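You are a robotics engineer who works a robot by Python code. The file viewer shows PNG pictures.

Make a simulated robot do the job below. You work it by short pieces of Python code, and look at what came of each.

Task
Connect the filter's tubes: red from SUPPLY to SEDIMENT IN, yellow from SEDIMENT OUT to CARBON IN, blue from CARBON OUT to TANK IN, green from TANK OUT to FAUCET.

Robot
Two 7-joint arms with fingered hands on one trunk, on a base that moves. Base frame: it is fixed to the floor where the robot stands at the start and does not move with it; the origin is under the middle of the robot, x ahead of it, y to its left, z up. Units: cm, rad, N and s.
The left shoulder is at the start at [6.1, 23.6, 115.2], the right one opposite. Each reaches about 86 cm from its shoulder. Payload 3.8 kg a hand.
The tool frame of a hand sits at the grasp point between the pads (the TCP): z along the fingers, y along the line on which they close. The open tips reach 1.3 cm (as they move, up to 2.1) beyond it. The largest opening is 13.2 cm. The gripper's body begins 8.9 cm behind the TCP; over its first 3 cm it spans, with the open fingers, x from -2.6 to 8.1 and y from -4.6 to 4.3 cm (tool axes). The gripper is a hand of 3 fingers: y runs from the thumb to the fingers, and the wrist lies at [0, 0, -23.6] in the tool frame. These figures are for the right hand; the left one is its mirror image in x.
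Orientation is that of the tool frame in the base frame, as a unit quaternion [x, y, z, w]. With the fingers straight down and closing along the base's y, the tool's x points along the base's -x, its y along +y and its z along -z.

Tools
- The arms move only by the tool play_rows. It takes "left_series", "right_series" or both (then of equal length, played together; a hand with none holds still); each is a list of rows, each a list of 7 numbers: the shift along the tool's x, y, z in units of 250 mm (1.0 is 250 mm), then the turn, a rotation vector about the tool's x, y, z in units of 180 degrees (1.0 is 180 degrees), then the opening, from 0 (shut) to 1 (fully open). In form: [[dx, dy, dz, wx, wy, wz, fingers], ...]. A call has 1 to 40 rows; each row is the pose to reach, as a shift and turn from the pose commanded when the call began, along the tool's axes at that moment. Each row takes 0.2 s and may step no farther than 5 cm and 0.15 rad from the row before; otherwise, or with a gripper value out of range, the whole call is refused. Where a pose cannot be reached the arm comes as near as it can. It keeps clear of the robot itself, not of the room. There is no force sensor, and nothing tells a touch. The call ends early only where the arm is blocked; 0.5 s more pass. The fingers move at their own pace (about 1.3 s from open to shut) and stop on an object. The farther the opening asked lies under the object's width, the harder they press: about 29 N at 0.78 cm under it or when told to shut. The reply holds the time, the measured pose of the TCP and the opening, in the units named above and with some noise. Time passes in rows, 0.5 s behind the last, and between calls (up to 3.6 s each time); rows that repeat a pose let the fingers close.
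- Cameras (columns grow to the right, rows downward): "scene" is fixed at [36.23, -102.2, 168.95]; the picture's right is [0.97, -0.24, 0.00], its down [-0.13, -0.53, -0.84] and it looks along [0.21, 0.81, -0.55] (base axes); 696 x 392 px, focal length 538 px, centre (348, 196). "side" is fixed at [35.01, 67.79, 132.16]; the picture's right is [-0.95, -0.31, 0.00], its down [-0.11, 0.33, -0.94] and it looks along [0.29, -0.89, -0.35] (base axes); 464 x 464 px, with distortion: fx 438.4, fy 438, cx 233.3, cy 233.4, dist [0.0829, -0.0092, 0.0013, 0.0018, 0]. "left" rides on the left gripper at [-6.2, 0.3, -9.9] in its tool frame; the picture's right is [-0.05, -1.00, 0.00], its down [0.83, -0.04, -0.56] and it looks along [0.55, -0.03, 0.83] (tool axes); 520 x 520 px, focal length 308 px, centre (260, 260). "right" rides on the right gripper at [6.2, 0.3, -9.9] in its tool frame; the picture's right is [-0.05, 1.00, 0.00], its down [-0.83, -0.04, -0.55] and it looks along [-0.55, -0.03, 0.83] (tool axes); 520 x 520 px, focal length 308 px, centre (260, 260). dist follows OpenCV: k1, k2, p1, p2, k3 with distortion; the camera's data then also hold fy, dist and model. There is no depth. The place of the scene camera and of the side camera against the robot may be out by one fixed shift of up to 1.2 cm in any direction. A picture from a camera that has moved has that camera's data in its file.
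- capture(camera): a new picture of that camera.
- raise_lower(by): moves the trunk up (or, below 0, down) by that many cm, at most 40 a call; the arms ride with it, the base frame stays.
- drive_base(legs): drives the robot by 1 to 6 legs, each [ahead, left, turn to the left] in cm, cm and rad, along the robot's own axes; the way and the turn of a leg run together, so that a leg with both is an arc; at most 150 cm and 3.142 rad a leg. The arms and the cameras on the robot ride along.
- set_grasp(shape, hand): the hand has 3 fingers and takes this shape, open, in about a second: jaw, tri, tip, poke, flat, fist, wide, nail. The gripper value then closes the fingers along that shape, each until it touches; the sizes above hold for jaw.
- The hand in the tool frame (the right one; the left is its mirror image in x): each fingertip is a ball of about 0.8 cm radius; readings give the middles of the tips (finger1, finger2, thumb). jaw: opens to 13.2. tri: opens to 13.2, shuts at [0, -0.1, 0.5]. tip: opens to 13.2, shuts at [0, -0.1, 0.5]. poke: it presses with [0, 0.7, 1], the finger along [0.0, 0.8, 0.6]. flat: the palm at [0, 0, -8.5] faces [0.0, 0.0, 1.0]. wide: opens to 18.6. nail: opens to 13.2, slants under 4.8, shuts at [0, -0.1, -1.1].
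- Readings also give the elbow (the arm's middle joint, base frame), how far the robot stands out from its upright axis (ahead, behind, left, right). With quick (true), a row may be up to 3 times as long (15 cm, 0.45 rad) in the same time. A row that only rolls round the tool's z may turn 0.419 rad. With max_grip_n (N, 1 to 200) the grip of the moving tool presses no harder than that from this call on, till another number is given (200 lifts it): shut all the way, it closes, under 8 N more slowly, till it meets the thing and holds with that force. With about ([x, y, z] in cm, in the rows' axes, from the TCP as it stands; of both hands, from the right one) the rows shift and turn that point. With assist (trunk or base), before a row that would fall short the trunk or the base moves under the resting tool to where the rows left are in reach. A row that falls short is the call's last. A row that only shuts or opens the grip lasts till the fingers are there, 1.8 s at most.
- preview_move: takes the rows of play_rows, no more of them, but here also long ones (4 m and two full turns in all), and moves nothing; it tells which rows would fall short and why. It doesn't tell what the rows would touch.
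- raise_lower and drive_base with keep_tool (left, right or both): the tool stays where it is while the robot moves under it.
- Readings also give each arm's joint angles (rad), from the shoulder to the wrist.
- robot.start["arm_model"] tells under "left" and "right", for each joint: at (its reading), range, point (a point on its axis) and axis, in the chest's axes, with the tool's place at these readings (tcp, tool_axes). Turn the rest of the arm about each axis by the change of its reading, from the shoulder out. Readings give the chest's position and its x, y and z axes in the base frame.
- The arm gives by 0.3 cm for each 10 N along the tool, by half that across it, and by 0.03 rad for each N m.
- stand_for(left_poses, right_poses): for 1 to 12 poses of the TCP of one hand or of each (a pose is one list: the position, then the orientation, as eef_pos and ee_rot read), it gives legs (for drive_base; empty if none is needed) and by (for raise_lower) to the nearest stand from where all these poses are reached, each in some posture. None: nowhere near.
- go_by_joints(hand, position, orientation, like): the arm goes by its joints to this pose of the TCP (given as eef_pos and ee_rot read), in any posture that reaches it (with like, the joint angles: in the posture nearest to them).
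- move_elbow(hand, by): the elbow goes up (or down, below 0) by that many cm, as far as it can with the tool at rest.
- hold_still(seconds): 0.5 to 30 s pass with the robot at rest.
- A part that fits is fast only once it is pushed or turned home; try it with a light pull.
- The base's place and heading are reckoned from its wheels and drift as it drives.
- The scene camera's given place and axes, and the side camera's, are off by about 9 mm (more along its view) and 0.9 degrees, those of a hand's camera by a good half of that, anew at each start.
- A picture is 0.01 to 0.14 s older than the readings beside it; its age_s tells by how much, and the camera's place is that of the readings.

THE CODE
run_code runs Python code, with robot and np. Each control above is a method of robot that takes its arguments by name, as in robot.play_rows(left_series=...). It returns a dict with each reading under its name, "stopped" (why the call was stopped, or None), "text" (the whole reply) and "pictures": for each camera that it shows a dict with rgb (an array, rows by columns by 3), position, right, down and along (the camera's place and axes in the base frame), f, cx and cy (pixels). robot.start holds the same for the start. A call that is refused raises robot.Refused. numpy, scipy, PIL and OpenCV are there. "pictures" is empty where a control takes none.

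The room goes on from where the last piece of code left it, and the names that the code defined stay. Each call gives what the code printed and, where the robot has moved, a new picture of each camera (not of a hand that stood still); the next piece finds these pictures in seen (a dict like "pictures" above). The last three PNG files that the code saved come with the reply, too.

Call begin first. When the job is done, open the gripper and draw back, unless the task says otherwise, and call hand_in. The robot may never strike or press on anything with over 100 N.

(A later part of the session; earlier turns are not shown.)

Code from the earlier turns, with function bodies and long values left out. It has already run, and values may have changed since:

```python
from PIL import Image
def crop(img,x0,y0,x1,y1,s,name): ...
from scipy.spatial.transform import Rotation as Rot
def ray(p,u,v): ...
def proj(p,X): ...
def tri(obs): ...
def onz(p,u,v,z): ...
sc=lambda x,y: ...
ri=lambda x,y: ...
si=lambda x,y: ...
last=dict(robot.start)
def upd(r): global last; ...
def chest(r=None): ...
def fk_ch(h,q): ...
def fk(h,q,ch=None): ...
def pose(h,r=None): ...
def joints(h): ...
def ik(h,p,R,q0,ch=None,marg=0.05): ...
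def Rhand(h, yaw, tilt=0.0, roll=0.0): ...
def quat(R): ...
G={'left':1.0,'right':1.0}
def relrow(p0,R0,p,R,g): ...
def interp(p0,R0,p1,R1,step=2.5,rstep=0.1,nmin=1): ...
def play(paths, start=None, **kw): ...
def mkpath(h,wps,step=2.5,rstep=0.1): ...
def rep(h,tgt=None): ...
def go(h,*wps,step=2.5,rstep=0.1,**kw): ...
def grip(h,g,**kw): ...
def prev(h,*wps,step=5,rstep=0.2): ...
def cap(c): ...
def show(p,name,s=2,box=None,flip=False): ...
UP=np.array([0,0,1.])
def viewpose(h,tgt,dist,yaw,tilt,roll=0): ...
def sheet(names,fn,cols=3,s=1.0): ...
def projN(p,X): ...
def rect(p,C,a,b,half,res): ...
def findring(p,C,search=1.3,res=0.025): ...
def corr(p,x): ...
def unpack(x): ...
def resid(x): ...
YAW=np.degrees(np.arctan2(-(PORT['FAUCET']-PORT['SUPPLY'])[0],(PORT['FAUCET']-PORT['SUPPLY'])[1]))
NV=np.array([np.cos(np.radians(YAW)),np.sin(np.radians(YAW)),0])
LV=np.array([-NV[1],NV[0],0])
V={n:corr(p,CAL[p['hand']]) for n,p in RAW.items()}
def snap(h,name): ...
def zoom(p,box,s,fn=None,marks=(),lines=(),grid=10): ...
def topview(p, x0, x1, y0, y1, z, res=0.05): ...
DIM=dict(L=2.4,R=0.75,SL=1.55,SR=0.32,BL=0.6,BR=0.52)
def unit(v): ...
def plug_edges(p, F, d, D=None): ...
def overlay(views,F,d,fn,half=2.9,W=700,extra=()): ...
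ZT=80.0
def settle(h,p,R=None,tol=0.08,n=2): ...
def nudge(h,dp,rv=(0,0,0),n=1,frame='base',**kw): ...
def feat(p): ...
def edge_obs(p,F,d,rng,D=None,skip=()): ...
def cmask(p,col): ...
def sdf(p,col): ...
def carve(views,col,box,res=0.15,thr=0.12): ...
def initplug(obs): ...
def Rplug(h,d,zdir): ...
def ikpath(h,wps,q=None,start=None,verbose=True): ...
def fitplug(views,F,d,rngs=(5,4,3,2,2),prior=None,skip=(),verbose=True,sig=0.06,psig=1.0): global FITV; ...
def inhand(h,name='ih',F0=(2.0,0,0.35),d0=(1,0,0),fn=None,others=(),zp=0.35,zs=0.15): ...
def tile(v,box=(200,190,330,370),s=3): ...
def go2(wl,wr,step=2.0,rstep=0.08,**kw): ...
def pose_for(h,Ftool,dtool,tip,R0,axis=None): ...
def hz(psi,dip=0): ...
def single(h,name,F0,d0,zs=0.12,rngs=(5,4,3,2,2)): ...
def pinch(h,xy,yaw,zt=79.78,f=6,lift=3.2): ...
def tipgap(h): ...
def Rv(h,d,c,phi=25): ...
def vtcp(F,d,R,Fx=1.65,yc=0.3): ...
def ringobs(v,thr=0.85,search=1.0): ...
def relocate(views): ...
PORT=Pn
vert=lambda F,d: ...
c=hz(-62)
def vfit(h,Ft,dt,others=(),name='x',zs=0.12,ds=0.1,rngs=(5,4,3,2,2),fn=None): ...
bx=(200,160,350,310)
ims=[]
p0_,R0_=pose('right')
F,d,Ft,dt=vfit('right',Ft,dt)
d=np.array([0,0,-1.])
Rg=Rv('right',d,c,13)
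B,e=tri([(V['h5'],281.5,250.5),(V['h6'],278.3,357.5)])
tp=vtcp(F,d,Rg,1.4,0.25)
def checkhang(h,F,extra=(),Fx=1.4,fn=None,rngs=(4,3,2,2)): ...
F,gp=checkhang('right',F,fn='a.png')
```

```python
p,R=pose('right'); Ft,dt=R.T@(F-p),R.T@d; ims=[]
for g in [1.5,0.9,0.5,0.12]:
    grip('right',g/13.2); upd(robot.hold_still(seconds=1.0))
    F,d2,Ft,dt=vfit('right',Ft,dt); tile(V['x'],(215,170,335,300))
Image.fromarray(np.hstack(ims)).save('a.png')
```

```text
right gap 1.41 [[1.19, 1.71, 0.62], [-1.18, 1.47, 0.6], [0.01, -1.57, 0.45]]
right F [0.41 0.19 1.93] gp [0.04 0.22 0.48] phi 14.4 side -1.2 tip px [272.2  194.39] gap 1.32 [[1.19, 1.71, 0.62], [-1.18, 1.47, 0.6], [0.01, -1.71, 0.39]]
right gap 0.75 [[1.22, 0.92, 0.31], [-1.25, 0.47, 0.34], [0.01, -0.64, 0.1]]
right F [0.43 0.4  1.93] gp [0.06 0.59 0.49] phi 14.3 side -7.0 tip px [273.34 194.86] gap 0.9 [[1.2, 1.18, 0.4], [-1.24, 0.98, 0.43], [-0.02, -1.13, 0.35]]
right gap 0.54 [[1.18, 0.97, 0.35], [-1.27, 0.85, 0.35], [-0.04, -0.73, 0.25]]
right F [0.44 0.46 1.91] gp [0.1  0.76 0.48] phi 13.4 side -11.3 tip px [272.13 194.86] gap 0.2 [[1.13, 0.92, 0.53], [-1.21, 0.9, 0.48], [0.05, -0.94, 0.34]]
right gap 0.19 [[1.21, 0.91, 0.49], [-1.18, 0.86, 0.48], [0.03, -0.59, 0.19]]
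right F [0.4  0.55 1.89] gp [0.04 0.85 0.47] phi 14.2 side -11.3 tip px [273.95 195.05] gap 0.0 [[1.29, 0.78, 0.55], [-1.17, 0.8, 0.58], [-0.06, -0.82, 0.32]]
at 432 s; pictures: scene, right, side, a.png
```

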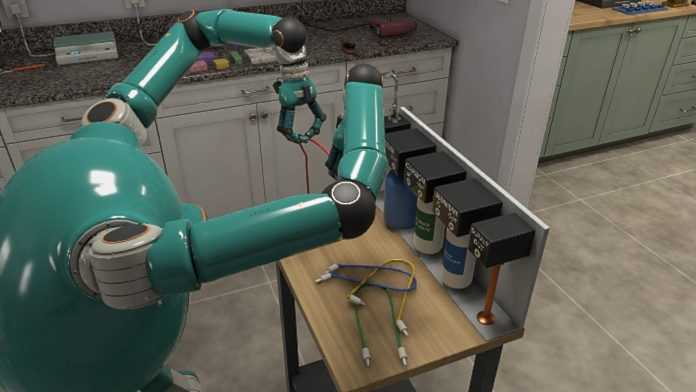

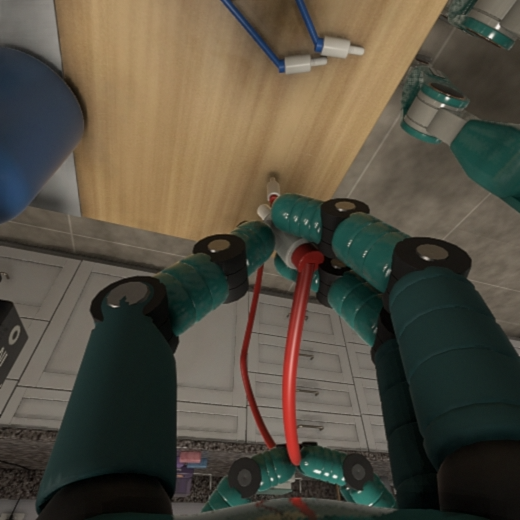

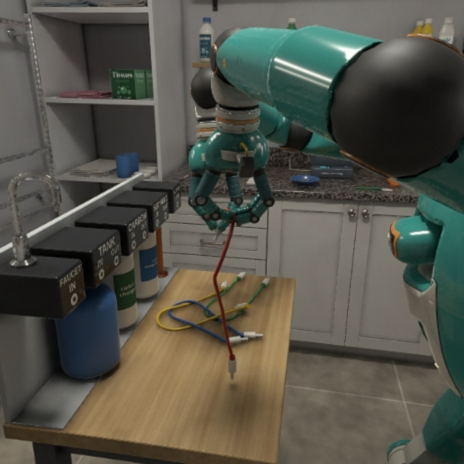

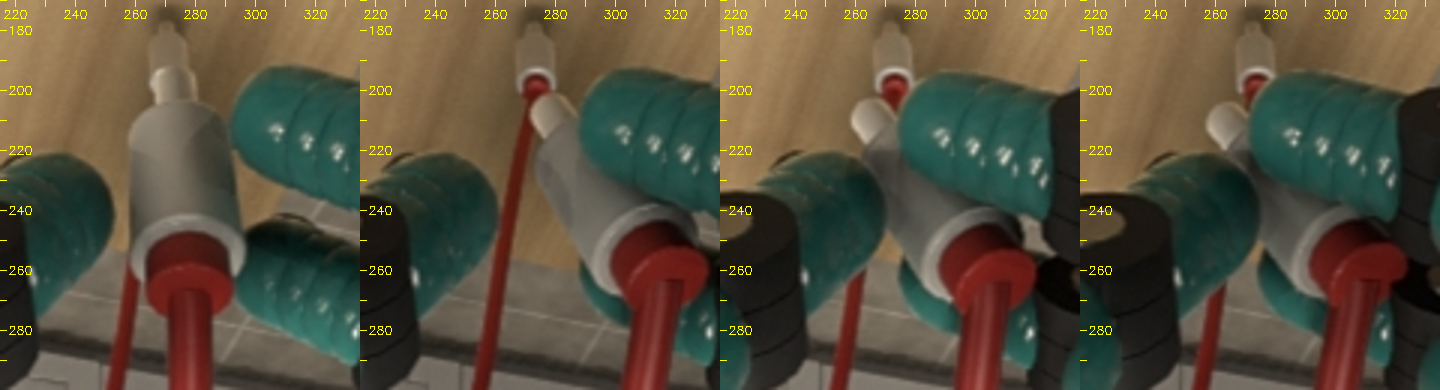

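```python
grip('right',3.2/13.2,max_grip_n=6); upd(robot.hold_still(seconds=1.5))
d=np.array([0,0,-1.]); F=np.array([61.5,-2.34,104.0])
Rg=Rv('right',d,c,27); tp=vtcp(F,d,Rg,1.3,0.25)
go('right',(tp,Rg),step=0.5,rstep=0.05); upd(robot.hold_still(seconds=1))
F,gp=checkhang('right',F,Fx=1.3,fn='a.png')
```

```text
right gap 3.63 [[1.15, 2.76, 0.49], [-1.23, 2.83, 0.51], [-0.01, -2.48, 0.37]]
right p=[ 61.89  -2.5  105.86] gap=3.12 q=[ 1.76  0.67 -0.85  1.38  1.81 -1.63 -2.35] elb=[54.0, -36.54, 115.8] err=[ 0.07 -0.1   0.16] rerr=[ 0.31 -0.34  0.01]
fit F [ 61.35  -2.38 103.71] yaw 10.0 pitch -89.0 n [30, 12] med px 0.17 off [ 0.   -0.    0.08  0.  ]
grip point in tool [-0.03  0.47  0.6 ]
at 438 s; pictures: scene, right, side, a.png
```

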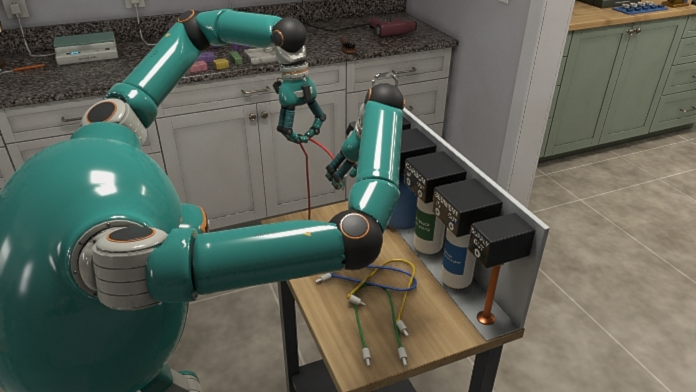

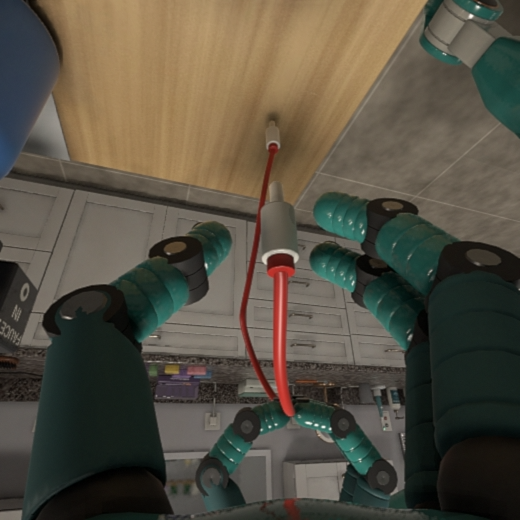

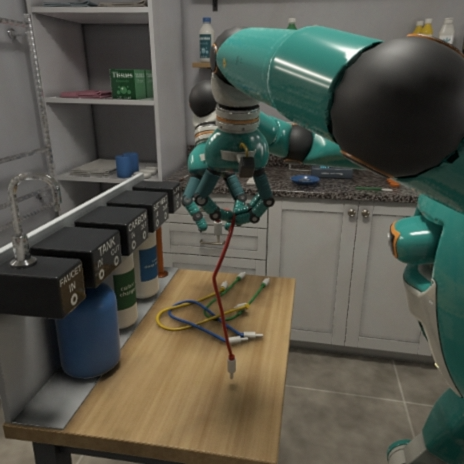

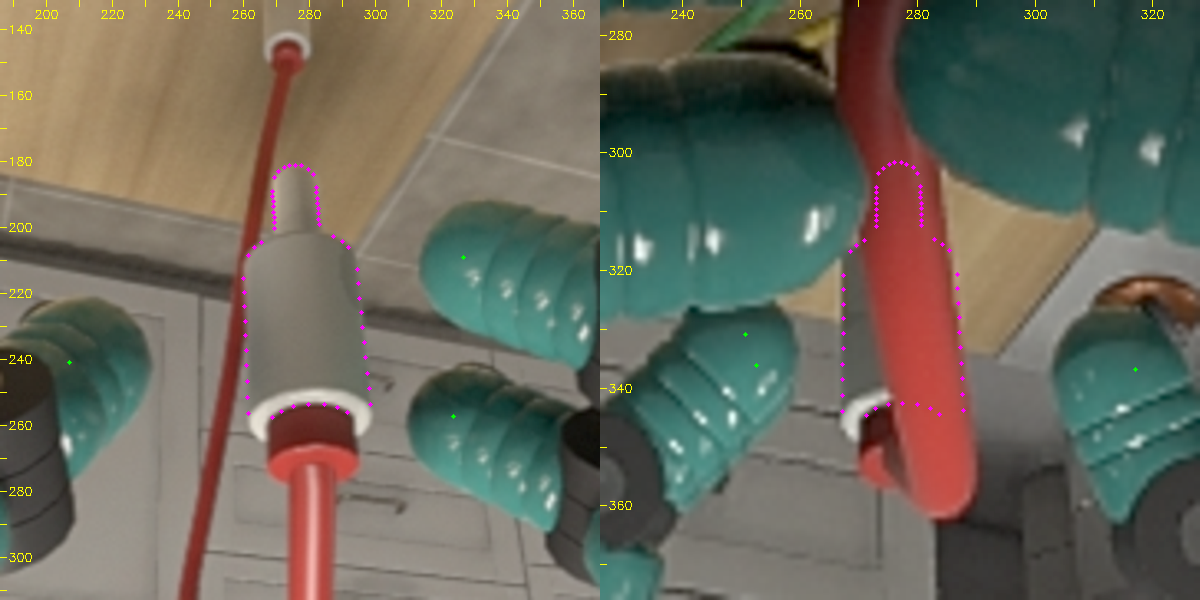

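```python
nudge('right',[0,0.2,0.08],frame='tool'); p,R=pose('right'); Ft,dt=R.T@(F-p),R.T@d; ims=[]
F,d2,Ft,dt=vfit('right',Ft,dt); tile(V['x'],bx)
grip('right',0,max_grip_n=6); upd(robot.hold_still(seconds=1.5))
F,d2,Ft,dt=vfit('right',Ft,dt); tile(V['x'],bx)
grip('right',0,max_grip_n=10); upd(robot.hold_still(seconds=3))
F,d2,Ft,dt=vfit('right',Ft,dt); tile(V['x'],bx)
Image.fromarray(np.hstack(ims)).save('a.png')
```

```text
right moved [-0.28 -0.02  0.18] now [ 61.63  -2.44 105.72] gap 3.1
right F [0.69 0.23 1.86] gp [-0.    0.24  0.52] phi 27.5 side -0.2 tip px [271.93 184.57] gap 3.1 [[1.17, 2.39, 0.48], [-1.18, 2.45, 0.59], [-0.01, -2.48, 0.37]]
right gap 0.49 [[1.25, 0.97, 0.66], [-1.16, 1.25, 0.58], [0.02, -1.47, 0.53]]
right F [0.77 0.39 1.86] gp [0.12 0.39 0.51] phi 25.7 side -0.3 tip px [275.06 183.59] gap 0.43 [[1.26, 0.92, 0.43], [-1.16, 1.25, 0.58], [0.05, -1.2, 0.38]]
right gap 0.45 [[1.22, 0.82, 0.45], [-1.16, 1.25, 0.58], [-0.03, -1.07, 0.44]]
right F [0.53 0.26 1.78] gp [0.09 0.37 0.35] phi 17.1 side -4.2 tip px [270.12 193.33] gap 0.44 [[1.22, 0.82, 0.45], [-1.22, 1.06, 0.58], [-0.03, -1.07, 0.44]]
at 445 s; pictures: scene, right, side, a.png
```

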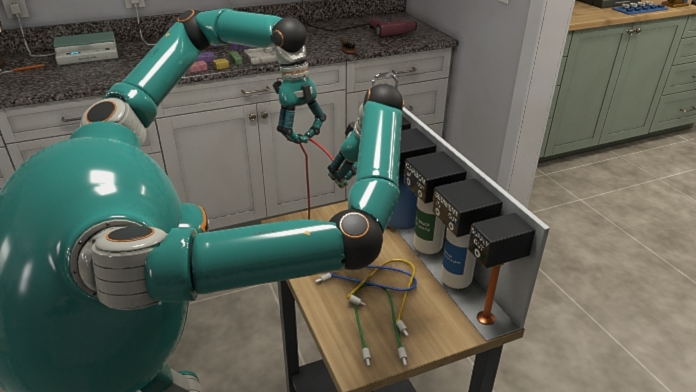

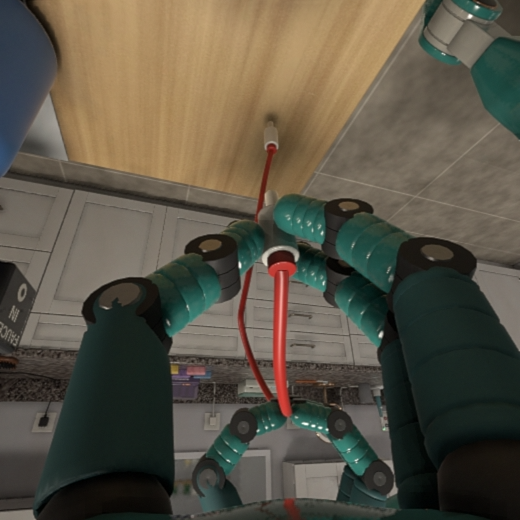

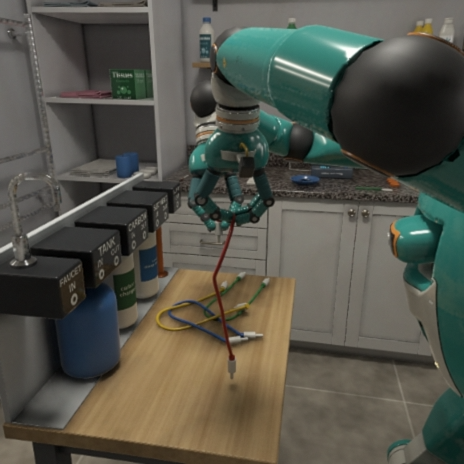

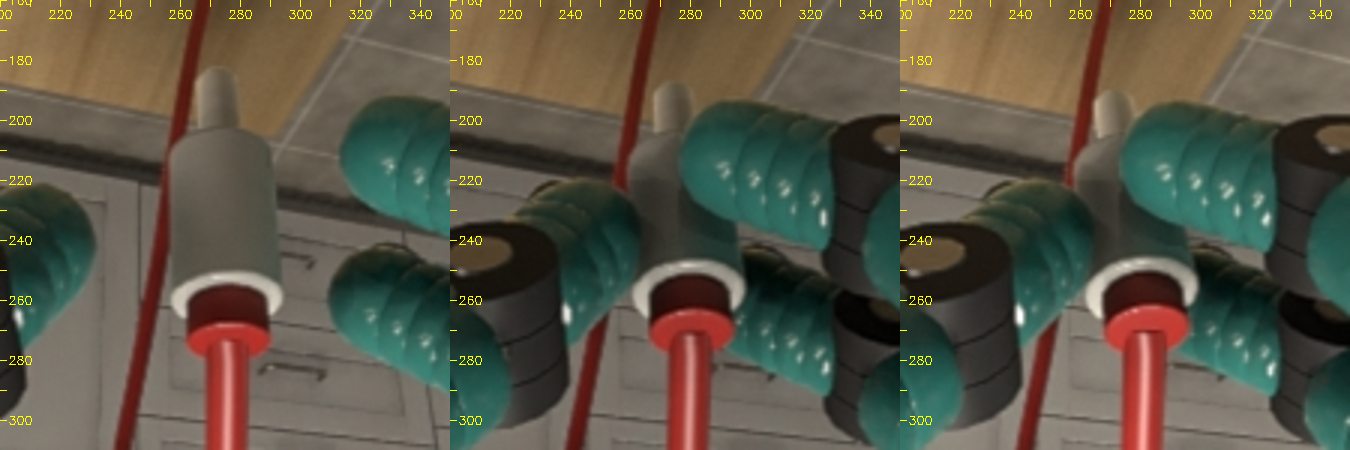

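```python
ims=[]
upd(robot.hold_still(seconds=6)); F,d2,Ft,dt=vfit('right',Ft,dt); tile(V['x'],bx)
for dl in ([2,-5,4],[2,-5,4]):
    go2((pose('left')[0]+dl,None),(pose('right')[0]+dl,None),step=0.8)
    F,d2,Ft,dt=vfit('right',Ft,dt); tile(V['x'],bx)
Image.fromarray(np.hstack(ims)).save('a.png')
```

```text
right F [0.46 0.24 1.76] gp [0.09 0.33 0.31] phi 14.5 side -3.5 tip px [270.26 195.92] gap 0.41 [[1.22, 0.82, 0.45], [-1.22, 1.07, 0.47], [-0.03, -1.07, 0.44]]
left p=[ 57.07   2.97 113.92] gap=0.0 q=[ 2.27  1.07 -1.39  1.68  2.09 -1.55 -1.71] elb=[37.35, 29.8, 131.18] err=[ 0.06  0.02 -0.06] rerr=[0. 0. 0.]
right p=[ 63.7   -7.53 109.69] gap=0.41 q=[ 1.8   0.77 -0.82  1.34  1.89 -1.72 -2.42] elb=[53.77, -39.57, 117.98] err=[ 0.07 -0.1  -0.07] rerr=[0. 0. 0.]
right F [0.44 0.18 1.75] gp [0.05 0.23 0.31] phi 15.3 side -2.2 tip px [271.8  194.68] gap 0.41 [[1.22, 0.82, 0.45], [-1.22, 1.07, 0.47], [-0.03, -1.07, 0.44]]
left p=[ 59.05  -2.25 117.99] gap=0.0 q=[ 2.36  0.89 -1.39  1.45  2.13 -1.62 -1.71] elb=[39.52, 24.14, 133.02] err=[-0.02 -0.22  0.07] rerr=[0. 0. 0.]
right p=[ 65.69 -12.54 113.66] gap=0.41 q=[ 1.84  0.84 -0.77  1.24  1.93 -1.84 -2.51] elb=[52.78, -41.21, 119.88] err=[-0.01 -0.01 -0.03] rerr=[0.06 0.1  0.01]
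right F [0.48 0.37 1.76] gp [0.03 0.41 0.33] phi 17.4 side -1.7 tip px [272.57 192.  ] gap 0.41 [[1.22, 0.82, 0.45], [-1.22, 1.07, 0.47], [-0.03, -1.07, 0.44]]
at 458 s; pictures: scene, right, left, side, a.png
```

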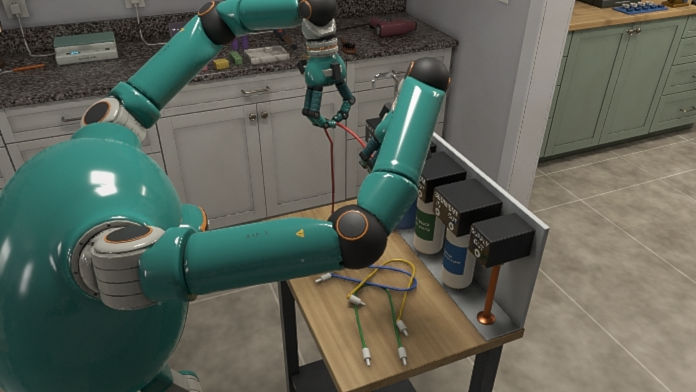

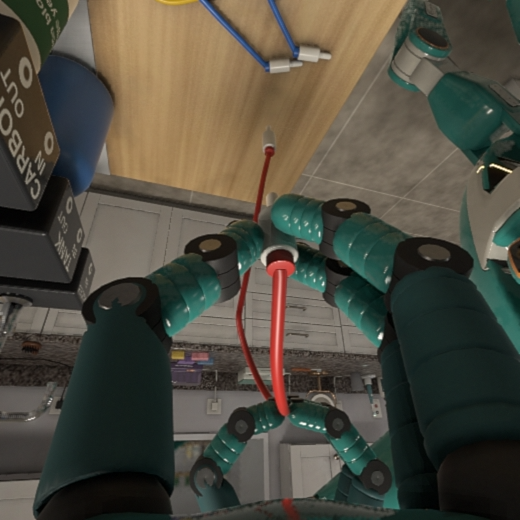

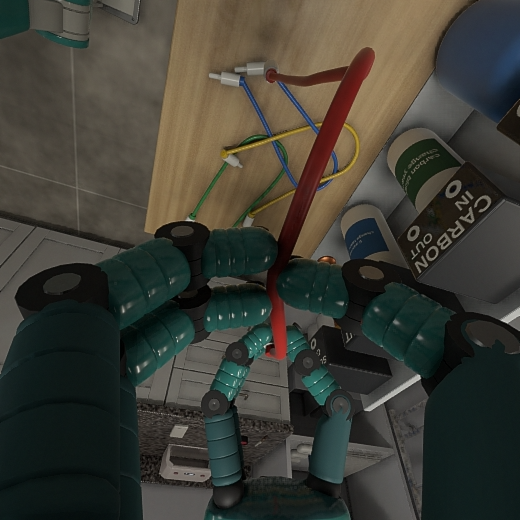

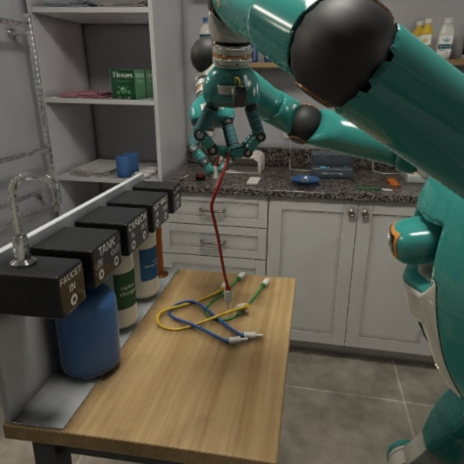

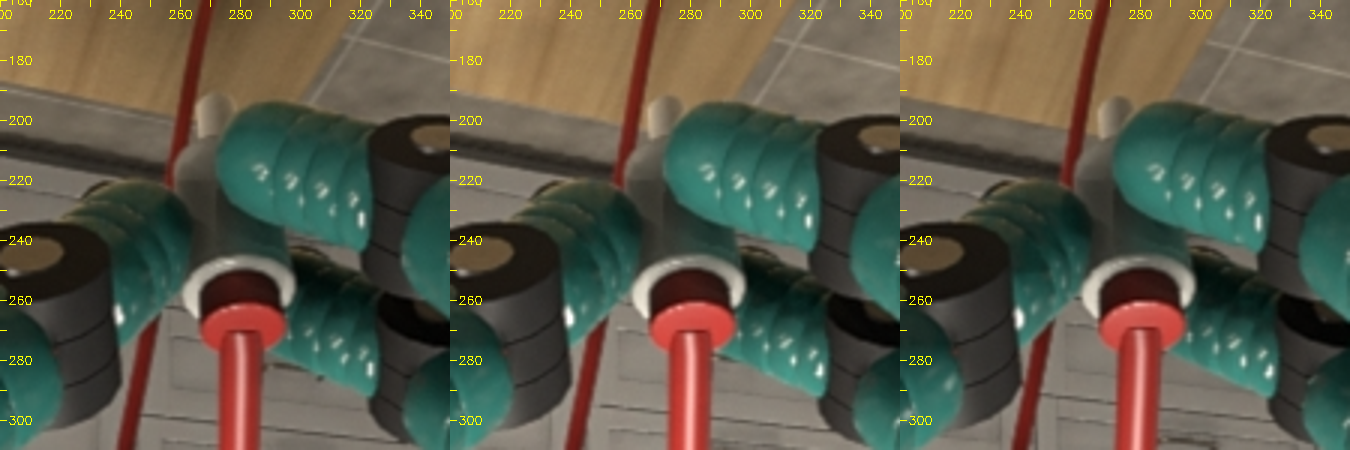

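```python
p,R=pose('right'); Ft=np.array([0.47,0.3,1.76]); dt=unit([np.sin(np.radians(17)),-0.04,np.cos(np.radians(17))])
SW=p+R@(Ft-3.0*dt); print('swivel',SW, 'left',pose('left')[0])
def Rins_v(h,dt,d,c):
    # orientation with tool axis dt along d and the camera side toward c
    d=unit(d); c=unit(np.array(c,float)-(np.array(c,float)@d)*d)
    xt=np.array([1. if h=='right' else -1,0,0]); ct=unit(xt-(xt@dt)*dt)
    return np.c_[d,c,np.cross(d,c)]@np.c_[dt,ct,np.cross(dt,ct)].T
def cdir(roll): return np.cos(np.radians(roll))*UP-np.sin(np.radians(roll))*LV
for hd,roll in [(YAW,0),(YAW,-30),(YAW,40),(40,0),(40,45)]:
    dd=hz(hd); cc=np.cos(np.radians(roll))*UP+np.sin(np.radians(roll))*hz(hd-90)
    R1=Rins_v('right',dt,dd,cc); p1=SW-R1@(Ft-3.0*dt)
    print(hd,roll); q,w=ikpath('right',[(p1,R1)])
    if hd==YAW:
        R2=Rins_v('right',dt,NV,cdir(min(roll,0))); p2=PORT['SUPPLY']-R2@Ft
        ikpath('right',[(p2-6*NV,R2),(p2,R2)],q=q,start=(p1,R1))
```

```text
swivel [ 65.38 -12.87 114.83] left [ 59.05  -2.25 117.99]
7.948924426606505 0
  ik [ 66.51 -12.33 114.89] q [ 2.04  0.97 -1.34  2.31  0.6  -1.77 -2.95] e 0.00 worst 0.00 elbow [ 51.52 -43.26 124.87] wrist [ 44.01 -14.47 121.8 ]
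  ik [ 73.95 -29.02 100.67] q [ 1.63  1.43 -1.57  2.31  0.07 -1.23 -2.87] e 0.00 worst 0.00 elbow [ 43.89 -57.97 118.47] wrist [ 51.45 -31.16 107.58]
  ik [ 79.89 -28.19 100.67] q [ 1.66  1.34 -1.56  2.08  0.11 -1.09 -2.9 ] e 0.00 worst 0.00 elbow [ 45.95 -55.92 118.01] wrist [ 57.4  -30.33 107.58]
7.948924426606505 -30
  ik [ 66.51 -12.35 114.69] q [ 2.71  0.73 -2.11  2.25  0.88 -1.51 -2.9 ] e 0.00 worst 0.23 elbow [ 43.52 -33.51 140.09] wrist [ 43.56 -11.2  120.18]
  ik [ 73.95 -29.04 100.47] q [ 2.36  1.02 -2.52  2.26  0.16 -1.42 -2.72] e 0.00 worst 0.00 elbow [ 48.62 -44.56 130.68] wrist [ 51.   -27.89 105.96]
  ik [ 79.9  -28.21 100.47] q [ 2.33  0.97 -2.49  2.04  0.19 -1.25 -2.75] e 0.00 worst 0.00 elbow [ 49.45 -43.21 129.99] wrist [ 56.94 -27.06 105.96]
7.948924426606505 40
  ik [ 66.53 -12.46 115.11] q [ 1.76  1.07 -1.08  2.4   0.46 -1.59 -2.48] e 0.00 worst 0.00 elbow [ 50.83 -48.41 118.91] wrist [ 44.68 -19.22 121.04]
  ik [ 73.95 -29.02 100.67] q [ 1.51  1.42 -1.42  2.3   0.07 -1.23 -2.93] e 0.00 worst 0.00 elbow [ 43.54 -58.51 116.74] wrist [ 51.45 -31.16 107.58]
  ik [ 79.89 -28.19 100.67] q [ 1.59  1.34 -1.47  2.08  0.12 -1.1  -2.95] e 0.00 worst 0.00 elbow [ 45.75 -56.29 116.81] wrist [ 57.4  -30.33 107.57]
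40 0
  ik [ 66.05 -11.82 114.89] q [ 2.41  1.37 -1.91  2.39  0.4  -0.78 -2.93] e 0.00 worst 0.47 elbow [ 42.75 -53.36 131.45] wrist [ 48.12 -25.57 121.8 ]
40 45
  ik [ 66.15 -11.93 115.13] q [ 1.39  1.37 -0.77  2.29  0.8  -0.66 -2.95] e 0.00 worst 0.00 elbow [ 44.   -58.15 115.67] wrist [ 51.54 -29.65 120.72]
at 458 s; pictures: none, as the robot has not moved
```

```python
def about(p0,R0,Rw,C,n,shift=(0,0,0)):
    rv=Rot.from_matrix(Rw).as_rotvec(); out=[]
    for k in range(1,n+1):
        Q=Rot.from_rotvec(rv*k/n).as_matrix(); out.append((C+Q@(p0-C)+np.array(shift)*k/n,Q@R0))
    return out
def prevpath(paths):
    a={}
    for h,v in paths.items():
        p0,R0=pose(h); k=max(1,int(np.ceil(len(v)/40))); vv=v[k-1::k]
        a[h+'_series']=[relrow(p0,R0,p,R,G[h]) for p,R in vv]
    t=robot.preview_move(**a)['text']; print(t.split('\n')[0][:400]); return t.startswith('every row')
pr,Rr=pose('right'); pl,Rl=pose('left')
R1=Rins_v('right',dt,NV,cdir(40)); u=unit((pl-SW)*[1,1,0])
sh=[3,2,0]
P_r=about(pr,Rr,R1@Rr.T,SW,36,sh); P_l=about(pl,Rl,Rot.from_rotvec(np.cross(UP,u)*np.radians(35)).as_matrix(),SW,36,sh)
print(P_l[-1][0],P_l[-1][1][:,2]); ikpath('left',[P_l[17],P_l[-1]])
if prevpath({'right':P_r,'left':P_l}):
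    play({'right':P_r,'left':P_l}); rep('right',P_r[-1]); rep('left',P_l[-1])
    F,d2,Ft2,dt2=vfit('right',Ft,dt); zoom(V['x'],bx,4,'a.png')
```

```text
[ 62.27  -0.61 110.33] [ 0.35 -0.62 -0.71]
  ik [ 60.36  -0.92 114.13] q [ 2.18  1.12 -1.33  1.74  2.05 -1.25 -1.72] e 0.00 worst 0.00 elbow [ 37.01  31.72 129.08] wrist [ 55.15   8.7  135.08]
  ik [ 62.27  -0.61 110.33] q [ 1.95  1.27 -1.29  1.91  1.98 -0.85 -1.8 ] e 0.00 worst 0.00 elbow [ 34.5   36.44 124.34] wrist [ 54.09  13.99 127.02]
every row is in reach
right p=[ 69.45 -10.39 115.17] gap=0.4 q=[ 1.77  1.02 -1.15  2.27  0.43 -1.5  -2.48] elb=[51.2, -47.03, 119.69] err=[-0.08  0.07  0.06] rerr=[0.01 0.19 0.06]
left p=[ 62.32  -0.35 110.31] gap=0.0 q=[ 1.89  1.26 -1.24  1.9   1.96 -0.87 -1.8 ] elb=[34.41, 36.5, 123.97] err=[ 0.05  0.26 -0.02] rerr=[ 0.08 -0.18  0.01]
right F [0.29 0.35 1.71] gp [-0.01  0.36  0.24] phi 11.4 side -0.3 tip px [274.01 197.12] gap 0.4 [[1.24, 0.74, 0.4], [-1.22, 1.07, 0.47], [-0.03, -1.07, 0.44]]
at 467 s; pictures: scene, right, left, side, a.png
```

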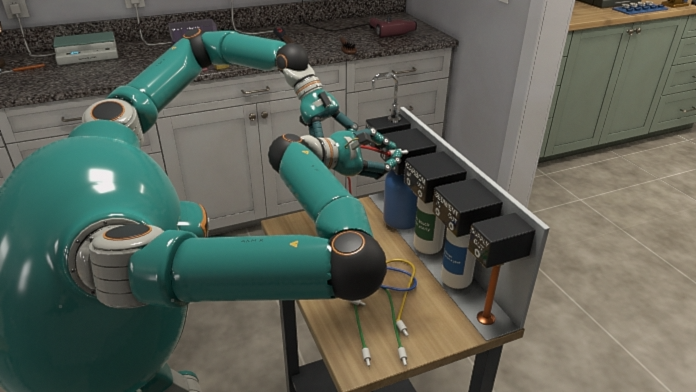

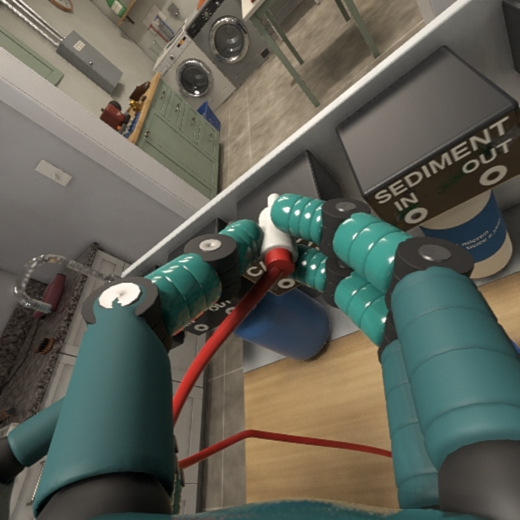

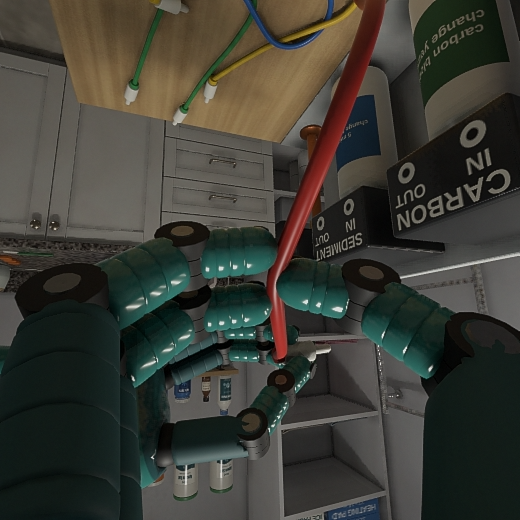

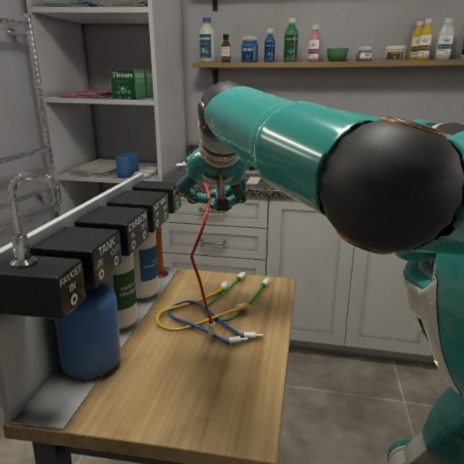

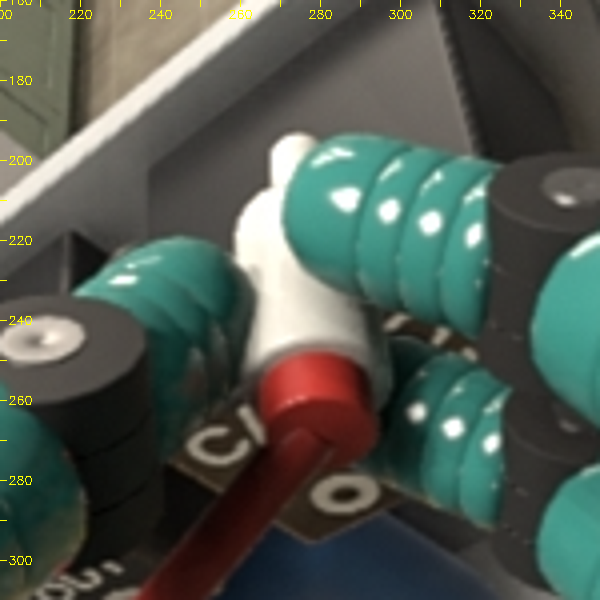

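```python
def held(h,lo=0.25,hi=0.75):
    t=np.array(last[h+'_fingertips']); ok=lo<last[h+'_finger_gap']<hi and min(t[0,1],t[1,1])>0.55
    if not ok: print('!!! grip changed',h,last[h+'_finger_gap'],t.tolist())
    return ok
dl=[0,0,5]; go2((pose('left')[0]+dl,None),(pose('right')[0]+dl,None),step=0.8)
if held('right'):
    grip('left',3.5/13.2,max_grip_n=200)
    pl,Rl=pose('left'); go('left',(pl-5*Rl[:,2]+[0,2,0],None))
    upd(robot.hold_still(seconds=1.5)); held('right')
    F,d2,Ft2,dt2=vfit('right',Ft2,dt2); zoom(V['x'],bx,4,'a.png')
```

```text
left p=[ 62.3   -0.43 115.29] gap=0.0 q=[ 2.    1.26 -1.22  1.84  2.04 -0.96 -1.81] elb=[34.2, 35.68, 126.02] err=[-0.02 -0.08 -0.02] rerr=[-0.09  0.06 -0.04]
right p=[ 69.4  -10.16 120.02] gap=0.4 q=[ 1.87  1.03 -1.07  2.22  0.58 -1.5  -2.55] elb=[51.0, -46.43, 122.09] err=[-0.05  0.23 -0.15] rerr=[0. 0. 0.]
left gap 3.49 [[-1.23, 2.62, -1.09], [1.16, 2.48, -1.1], [-0.01, -2.71, -1.21]]
left p=[ 60.44   4.68 118.86] gap=3.54 q=[ 1.98  1.38 -1.13  1.82  2.16 -1.08 -1.91] elb=[31.18, 38.02, 126.25] err=[-0.1   0.02  0.04] rerr=[-0.15 -0.03 -0.02]
right F [0.44 0.26 1.82] gp [0.15 0.32 0.35] phi 11.3 side -2.3 tip px [272.48 198.  ] gap 0.46 [[1.24, 0.74, 0.4], [-1.22, 1.07, 0.47], [-0.03, -1.07, 0.44]]
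at 473 s; pictures: scene, right, left, side, a.png
```

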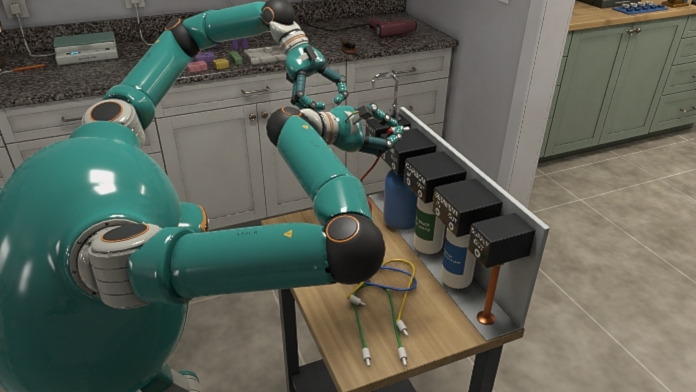

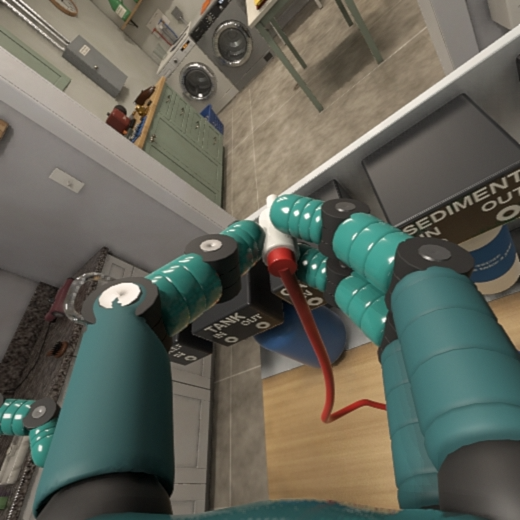

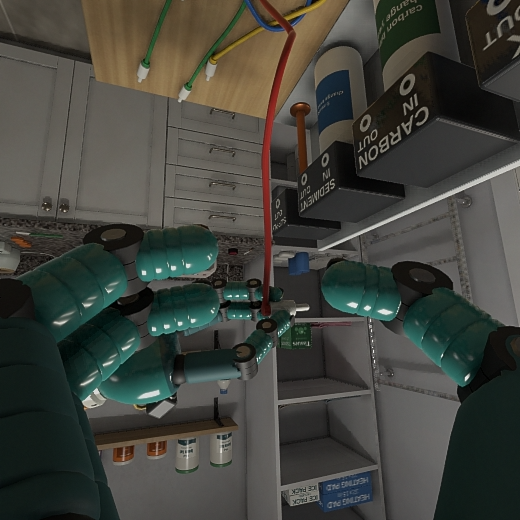

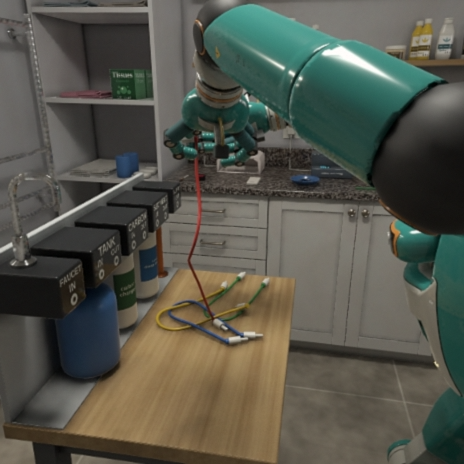

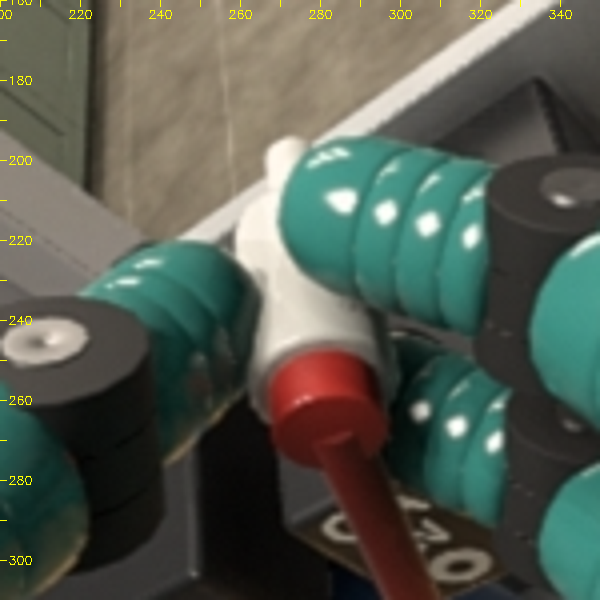

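```python
Ft=np.array([0.4,0.28,1.78]); dt=unit([np.sin(np.radians(12)),-0.04,np.cos(np.radians(12))])
def plugpose(h,port,back,roll,Ft,dt,off=(0,0)):
    R=Rins_v(h,dt,NV,cdir(roll)); return PORT[port]-(back+DIM['SL'])*NV+off[0]*LV+off[1]*UP-R@Ft,R
p1,R1=plugpose('right','SUPPLY',4,10,Ft,dt)
pr,Rr=pose('right')
path=mkpath('right',[(pr+[0,-1,3.5],Rr),([72,-27,122],R1),(p1,R1)],step=1.0,rstep=0.05)
if prevpath({'right':path}):
    play({'right':path}); rep('right',path[-1]); held('right')
upd(robot.set_grasp(shape='jaw',hand='left')); G['left']=1.0
T=PORT['SUPPLY']-4*NV
p,R=viewpose('left',T,27,-70,40); print(p); ikpath('left',[(p,R)])
path=mkpath('left',[([64,-4,112],R),(p,R)])
if prevpath({'left':path}): play({'left':path}); rep('left',path[-1])
snap('left','o1'); c_=projN(V['o1'],T).astype(int); zoom(V['o1'],(c_[0]-80,c_[1]-60,c_[0]+80,c_[1]+60),6,'a.png');
```

```text
every row is in reach
right p=[ 74.4  -29.33 100.82] gap=0.42 q=[ 1.58  1.43 -1.6   2.28 -0.11 -1.2  -2.62] elb=[43.48, -58.36, 118.09] err=[ 0.05 -0.34  0.17] rerr=[-0.16 -0.2  -0.19]
[ 72.24 -15.15 104.57]
  ik [ 72.24 -15.15 104.57] q [ 1.96  0.62 -1.32  1.22  1.98 -0.97 -1.99] e 0.00 worst 0.00 elbow [ 45.88  20.19 120.72] wrist [ 67.04  -0.86 122.67]
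every row is in reach
left p=[ 71.94 -15.23 104.29] gap=13.18 q=[ 1.97  0.64 -1.34  1.24  2.   -0.96 -1.99] elb=[46.07, 20.11, 120.87] err=[-0.3  -0.08 -0.28] rerr=[-0.01  0.26 -0.24]
at 488 s; pictures: scene, right, left, side, a.png
```

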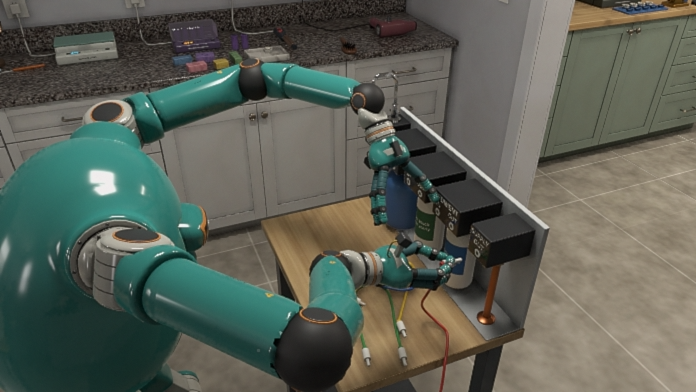

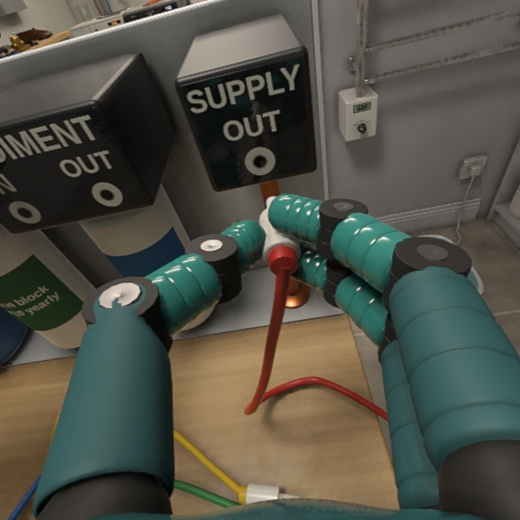

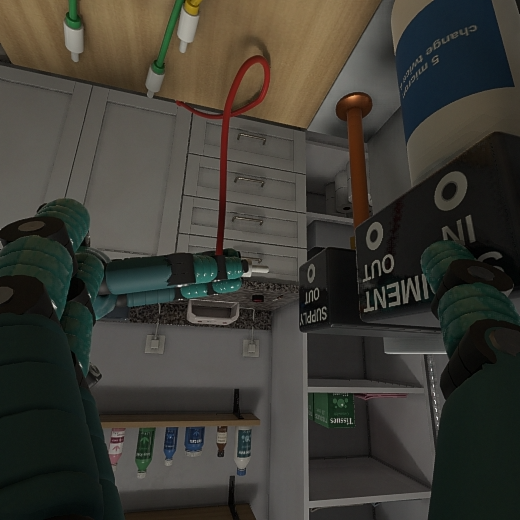

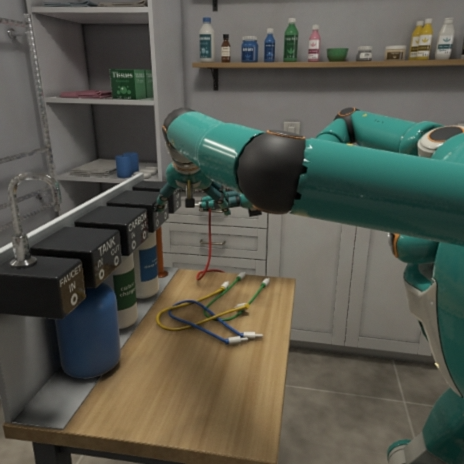

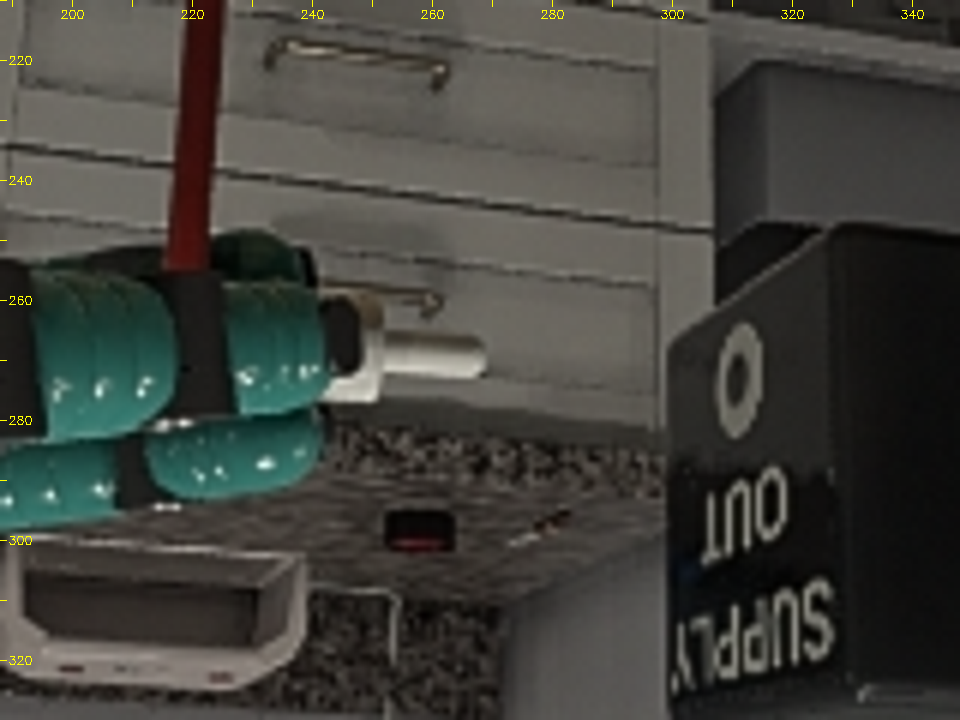

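```python
print('thumb to face',(PORT['SED IN']-(pose('left')[0]+pose('left')[1]@np.array(last['left_fingertips'][2])))@NV-0.8)
grip('left',7.5/13.2)
def handpts(h,gap=None,shape=None):
    gap=G[h]*13.2 if gap is None else gap; y=gap/2+0.85; sx=1 if h=='right' else -1; L=[]
    nail=(shape or last[h+'_shape'])=='nail' and gap<4.8
    for x,s in ((1.2,1),(-1.2,1),(0,-1)):
        if nail: L+=[(x,s*y,-1.1,0.95),(x,s*(y+2.4),-1.8,0.95),(x,s*(y+4.2),-4.5,1.1)]
        else: L+=[(x,s*y,0.5,0.95),(x,s*max(y+0.3,y*0.8+2.2),-1.5,0.95),(x,s*max(y*0.6+3.9,y),-4.5,1.1)]
    L+=[(0,2,-11,2.9),(0,-2,-11,2.9),(0,0,-16,3.8),(0,0,-23.6,5.0),(sx*6.8,0.3,-11,2.4)]
    L=np.array(L); return L[:,:3],L[:,3]
def boxd(X,lo,hi): return np.linalg.norm(np.maximum(np.maximum(lo-X,X-hi),0),axis=1)
def clearance(h,p,R,gap=None):
    L,r=handpts(h,gap); X=L@R.T+p; Q=(X-PORT['SUPPLY'])@np.c_[NV,LV,UP]
    ds=[boxd(Q,np.array([0,-3.3,-1.9]),np.array([12,53.8,5.6])),boxd(Q,np.array([1,5,-21]),np.array([12,45,-1.9])),boxd(Q,np.array([-1.5,46,14]),np.array([9,55,25])),boxd(Q,np.array([5,48,5]),np.array([9,53,25]))]
    return float((np.min(ds,0)-r).min()),float((X[:,2]-r-ZT).min())
def handhand(pl,pr):
    a,ra=handpts('left'); b,rb=handpts('right'); A=a@pl[1].T+pl[0]; B_=b@pr[1].T+pr[0]
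    return float((np.linalg.norm(A[:,None]-B_[None],axis=2)-ra[:,None]-rb[None]).min())
def safe(h,path,m=1.0,mt=-0.2,mh=1.0):
    c=np.array([clearance(h,*w) for w in path]); o=pose('left' if h=='right' else 'right')
    hh=min(handhand(w,o) if h=='left' else handhand(o,w) for w in path)
    ok=c[:,0].min()>m and c[:,1].min()>mt and hh>mh
    if not ok: print('UNSAFE',h,'filter %.1f table %.1f hands %.1f'%(c[:,0].min(),c[:,1].min(),hh))
    return ok
class Halt(Exception): pass
def mv(h,*wps,step=2.5,rstep=0.12,m=1.0,mt=-0.2,mh=1.0,pv=True):
    path=mkpath(h,wps,step,rstep)
    if not safe(h,path,m,mt,mh): raise Halt('unsafe')
    if pv:
        p0,R0=pose(h); k=max(1,int(np.ceil(len(path)/40)))
        t=robot.preview_move(**{h+'_series':[relrow(p0,R0,p,R,G[h]) for p,R in path[k-1::k]]})['text']
        if not t.startswith('every row'): print(t[:500]); raise Halt('reach')
    r=play({h:path}); p,R=pose(h); print(h,p,'err %.2f'%np.linalg.norm(p-path[-1][0]),'q',joints(h),'gap',last[h+'_finger_gap']); return r
print(clearance('left',*pose('left')))
snap('left','o1')
def measure(h,port,Ft,dt,obsname='o1',fn='a.png',skip=()):
    o='left' if h=='right' else 'right'
    p,R=pose(h); v=snap(h,'x'); w=snap(o,obsname); vs=[]
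    for u in (v,w):
        f=findring(u,PORT[port],0.6); u=dict(u)
        if f and f[1]>0.8:
            e=f[0]-projN(u,PORT[port]); z=(PORT[port]-u['position'])@u['along']
            u['position']=u['position']-(e[0]*u['right']+e[1]*u['down'])*z/u['f']; print('ring %.2f'%f[1],e*z/u['f'],end='; ')
        else: print('no ring',end='; ')
        vs.append(u)
    print()
    F0=p+R@Ft; d0=R@dt
    F,d=fitplug(vs,F0,d0,rngs=(6,4,3,2,2),sig=[0.02,0.03],psig=0.3,skip=skip,prior=lambda F,d:list((d-d0)/0.08))
    M=np.c_[NV,LV,UP]; T=F+DIM['SL']*d
    print('tip rel port (n,l,up)',(T-PORT[port])@M,'axis left %.1f up %.1f'%tuple(np.degrees(np.arcsin((d@M)[1:]))),'gap',last[h+'_finger_gap'],last[h+'_fingertips'])
    if fn: overlay(FITV,F,d,fn,half=3.6,W=640,extra=[PORT[port]])
    return F,d,R.T@(F-p),R.T@d
F,d,Ft,dt=measure('right','SUPPLY',Ft,dt)
```

```text
thumb to face 0.08627339882051954
left gap 7.25 [[-1.14, 4.54, 0.47], [1.22, 4.56, 0.52], [0.06, -4.62, 0.4]]
(1.1640118377575417, 22.158307160191626)
ring 0.96 [-0.11  0.19]; no ring; 
fit F [ 76.2  -29.55 100.84] yaw 9.4 pitch -3.2 n [29, 30] med px 0.24 off [ 0.  0.  0. -0.]
tip rel port (n,l,up) [-4.06 -0.42  0.14] axis left 1.5 up -3.2 gap 0.41 [[1.2, 0.63, 0.42], [-1.22, 1.07, 0.47], [-0.03, -1.07, 0.44]]
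at 489 s; pictures: scene, left, side, a.png
```

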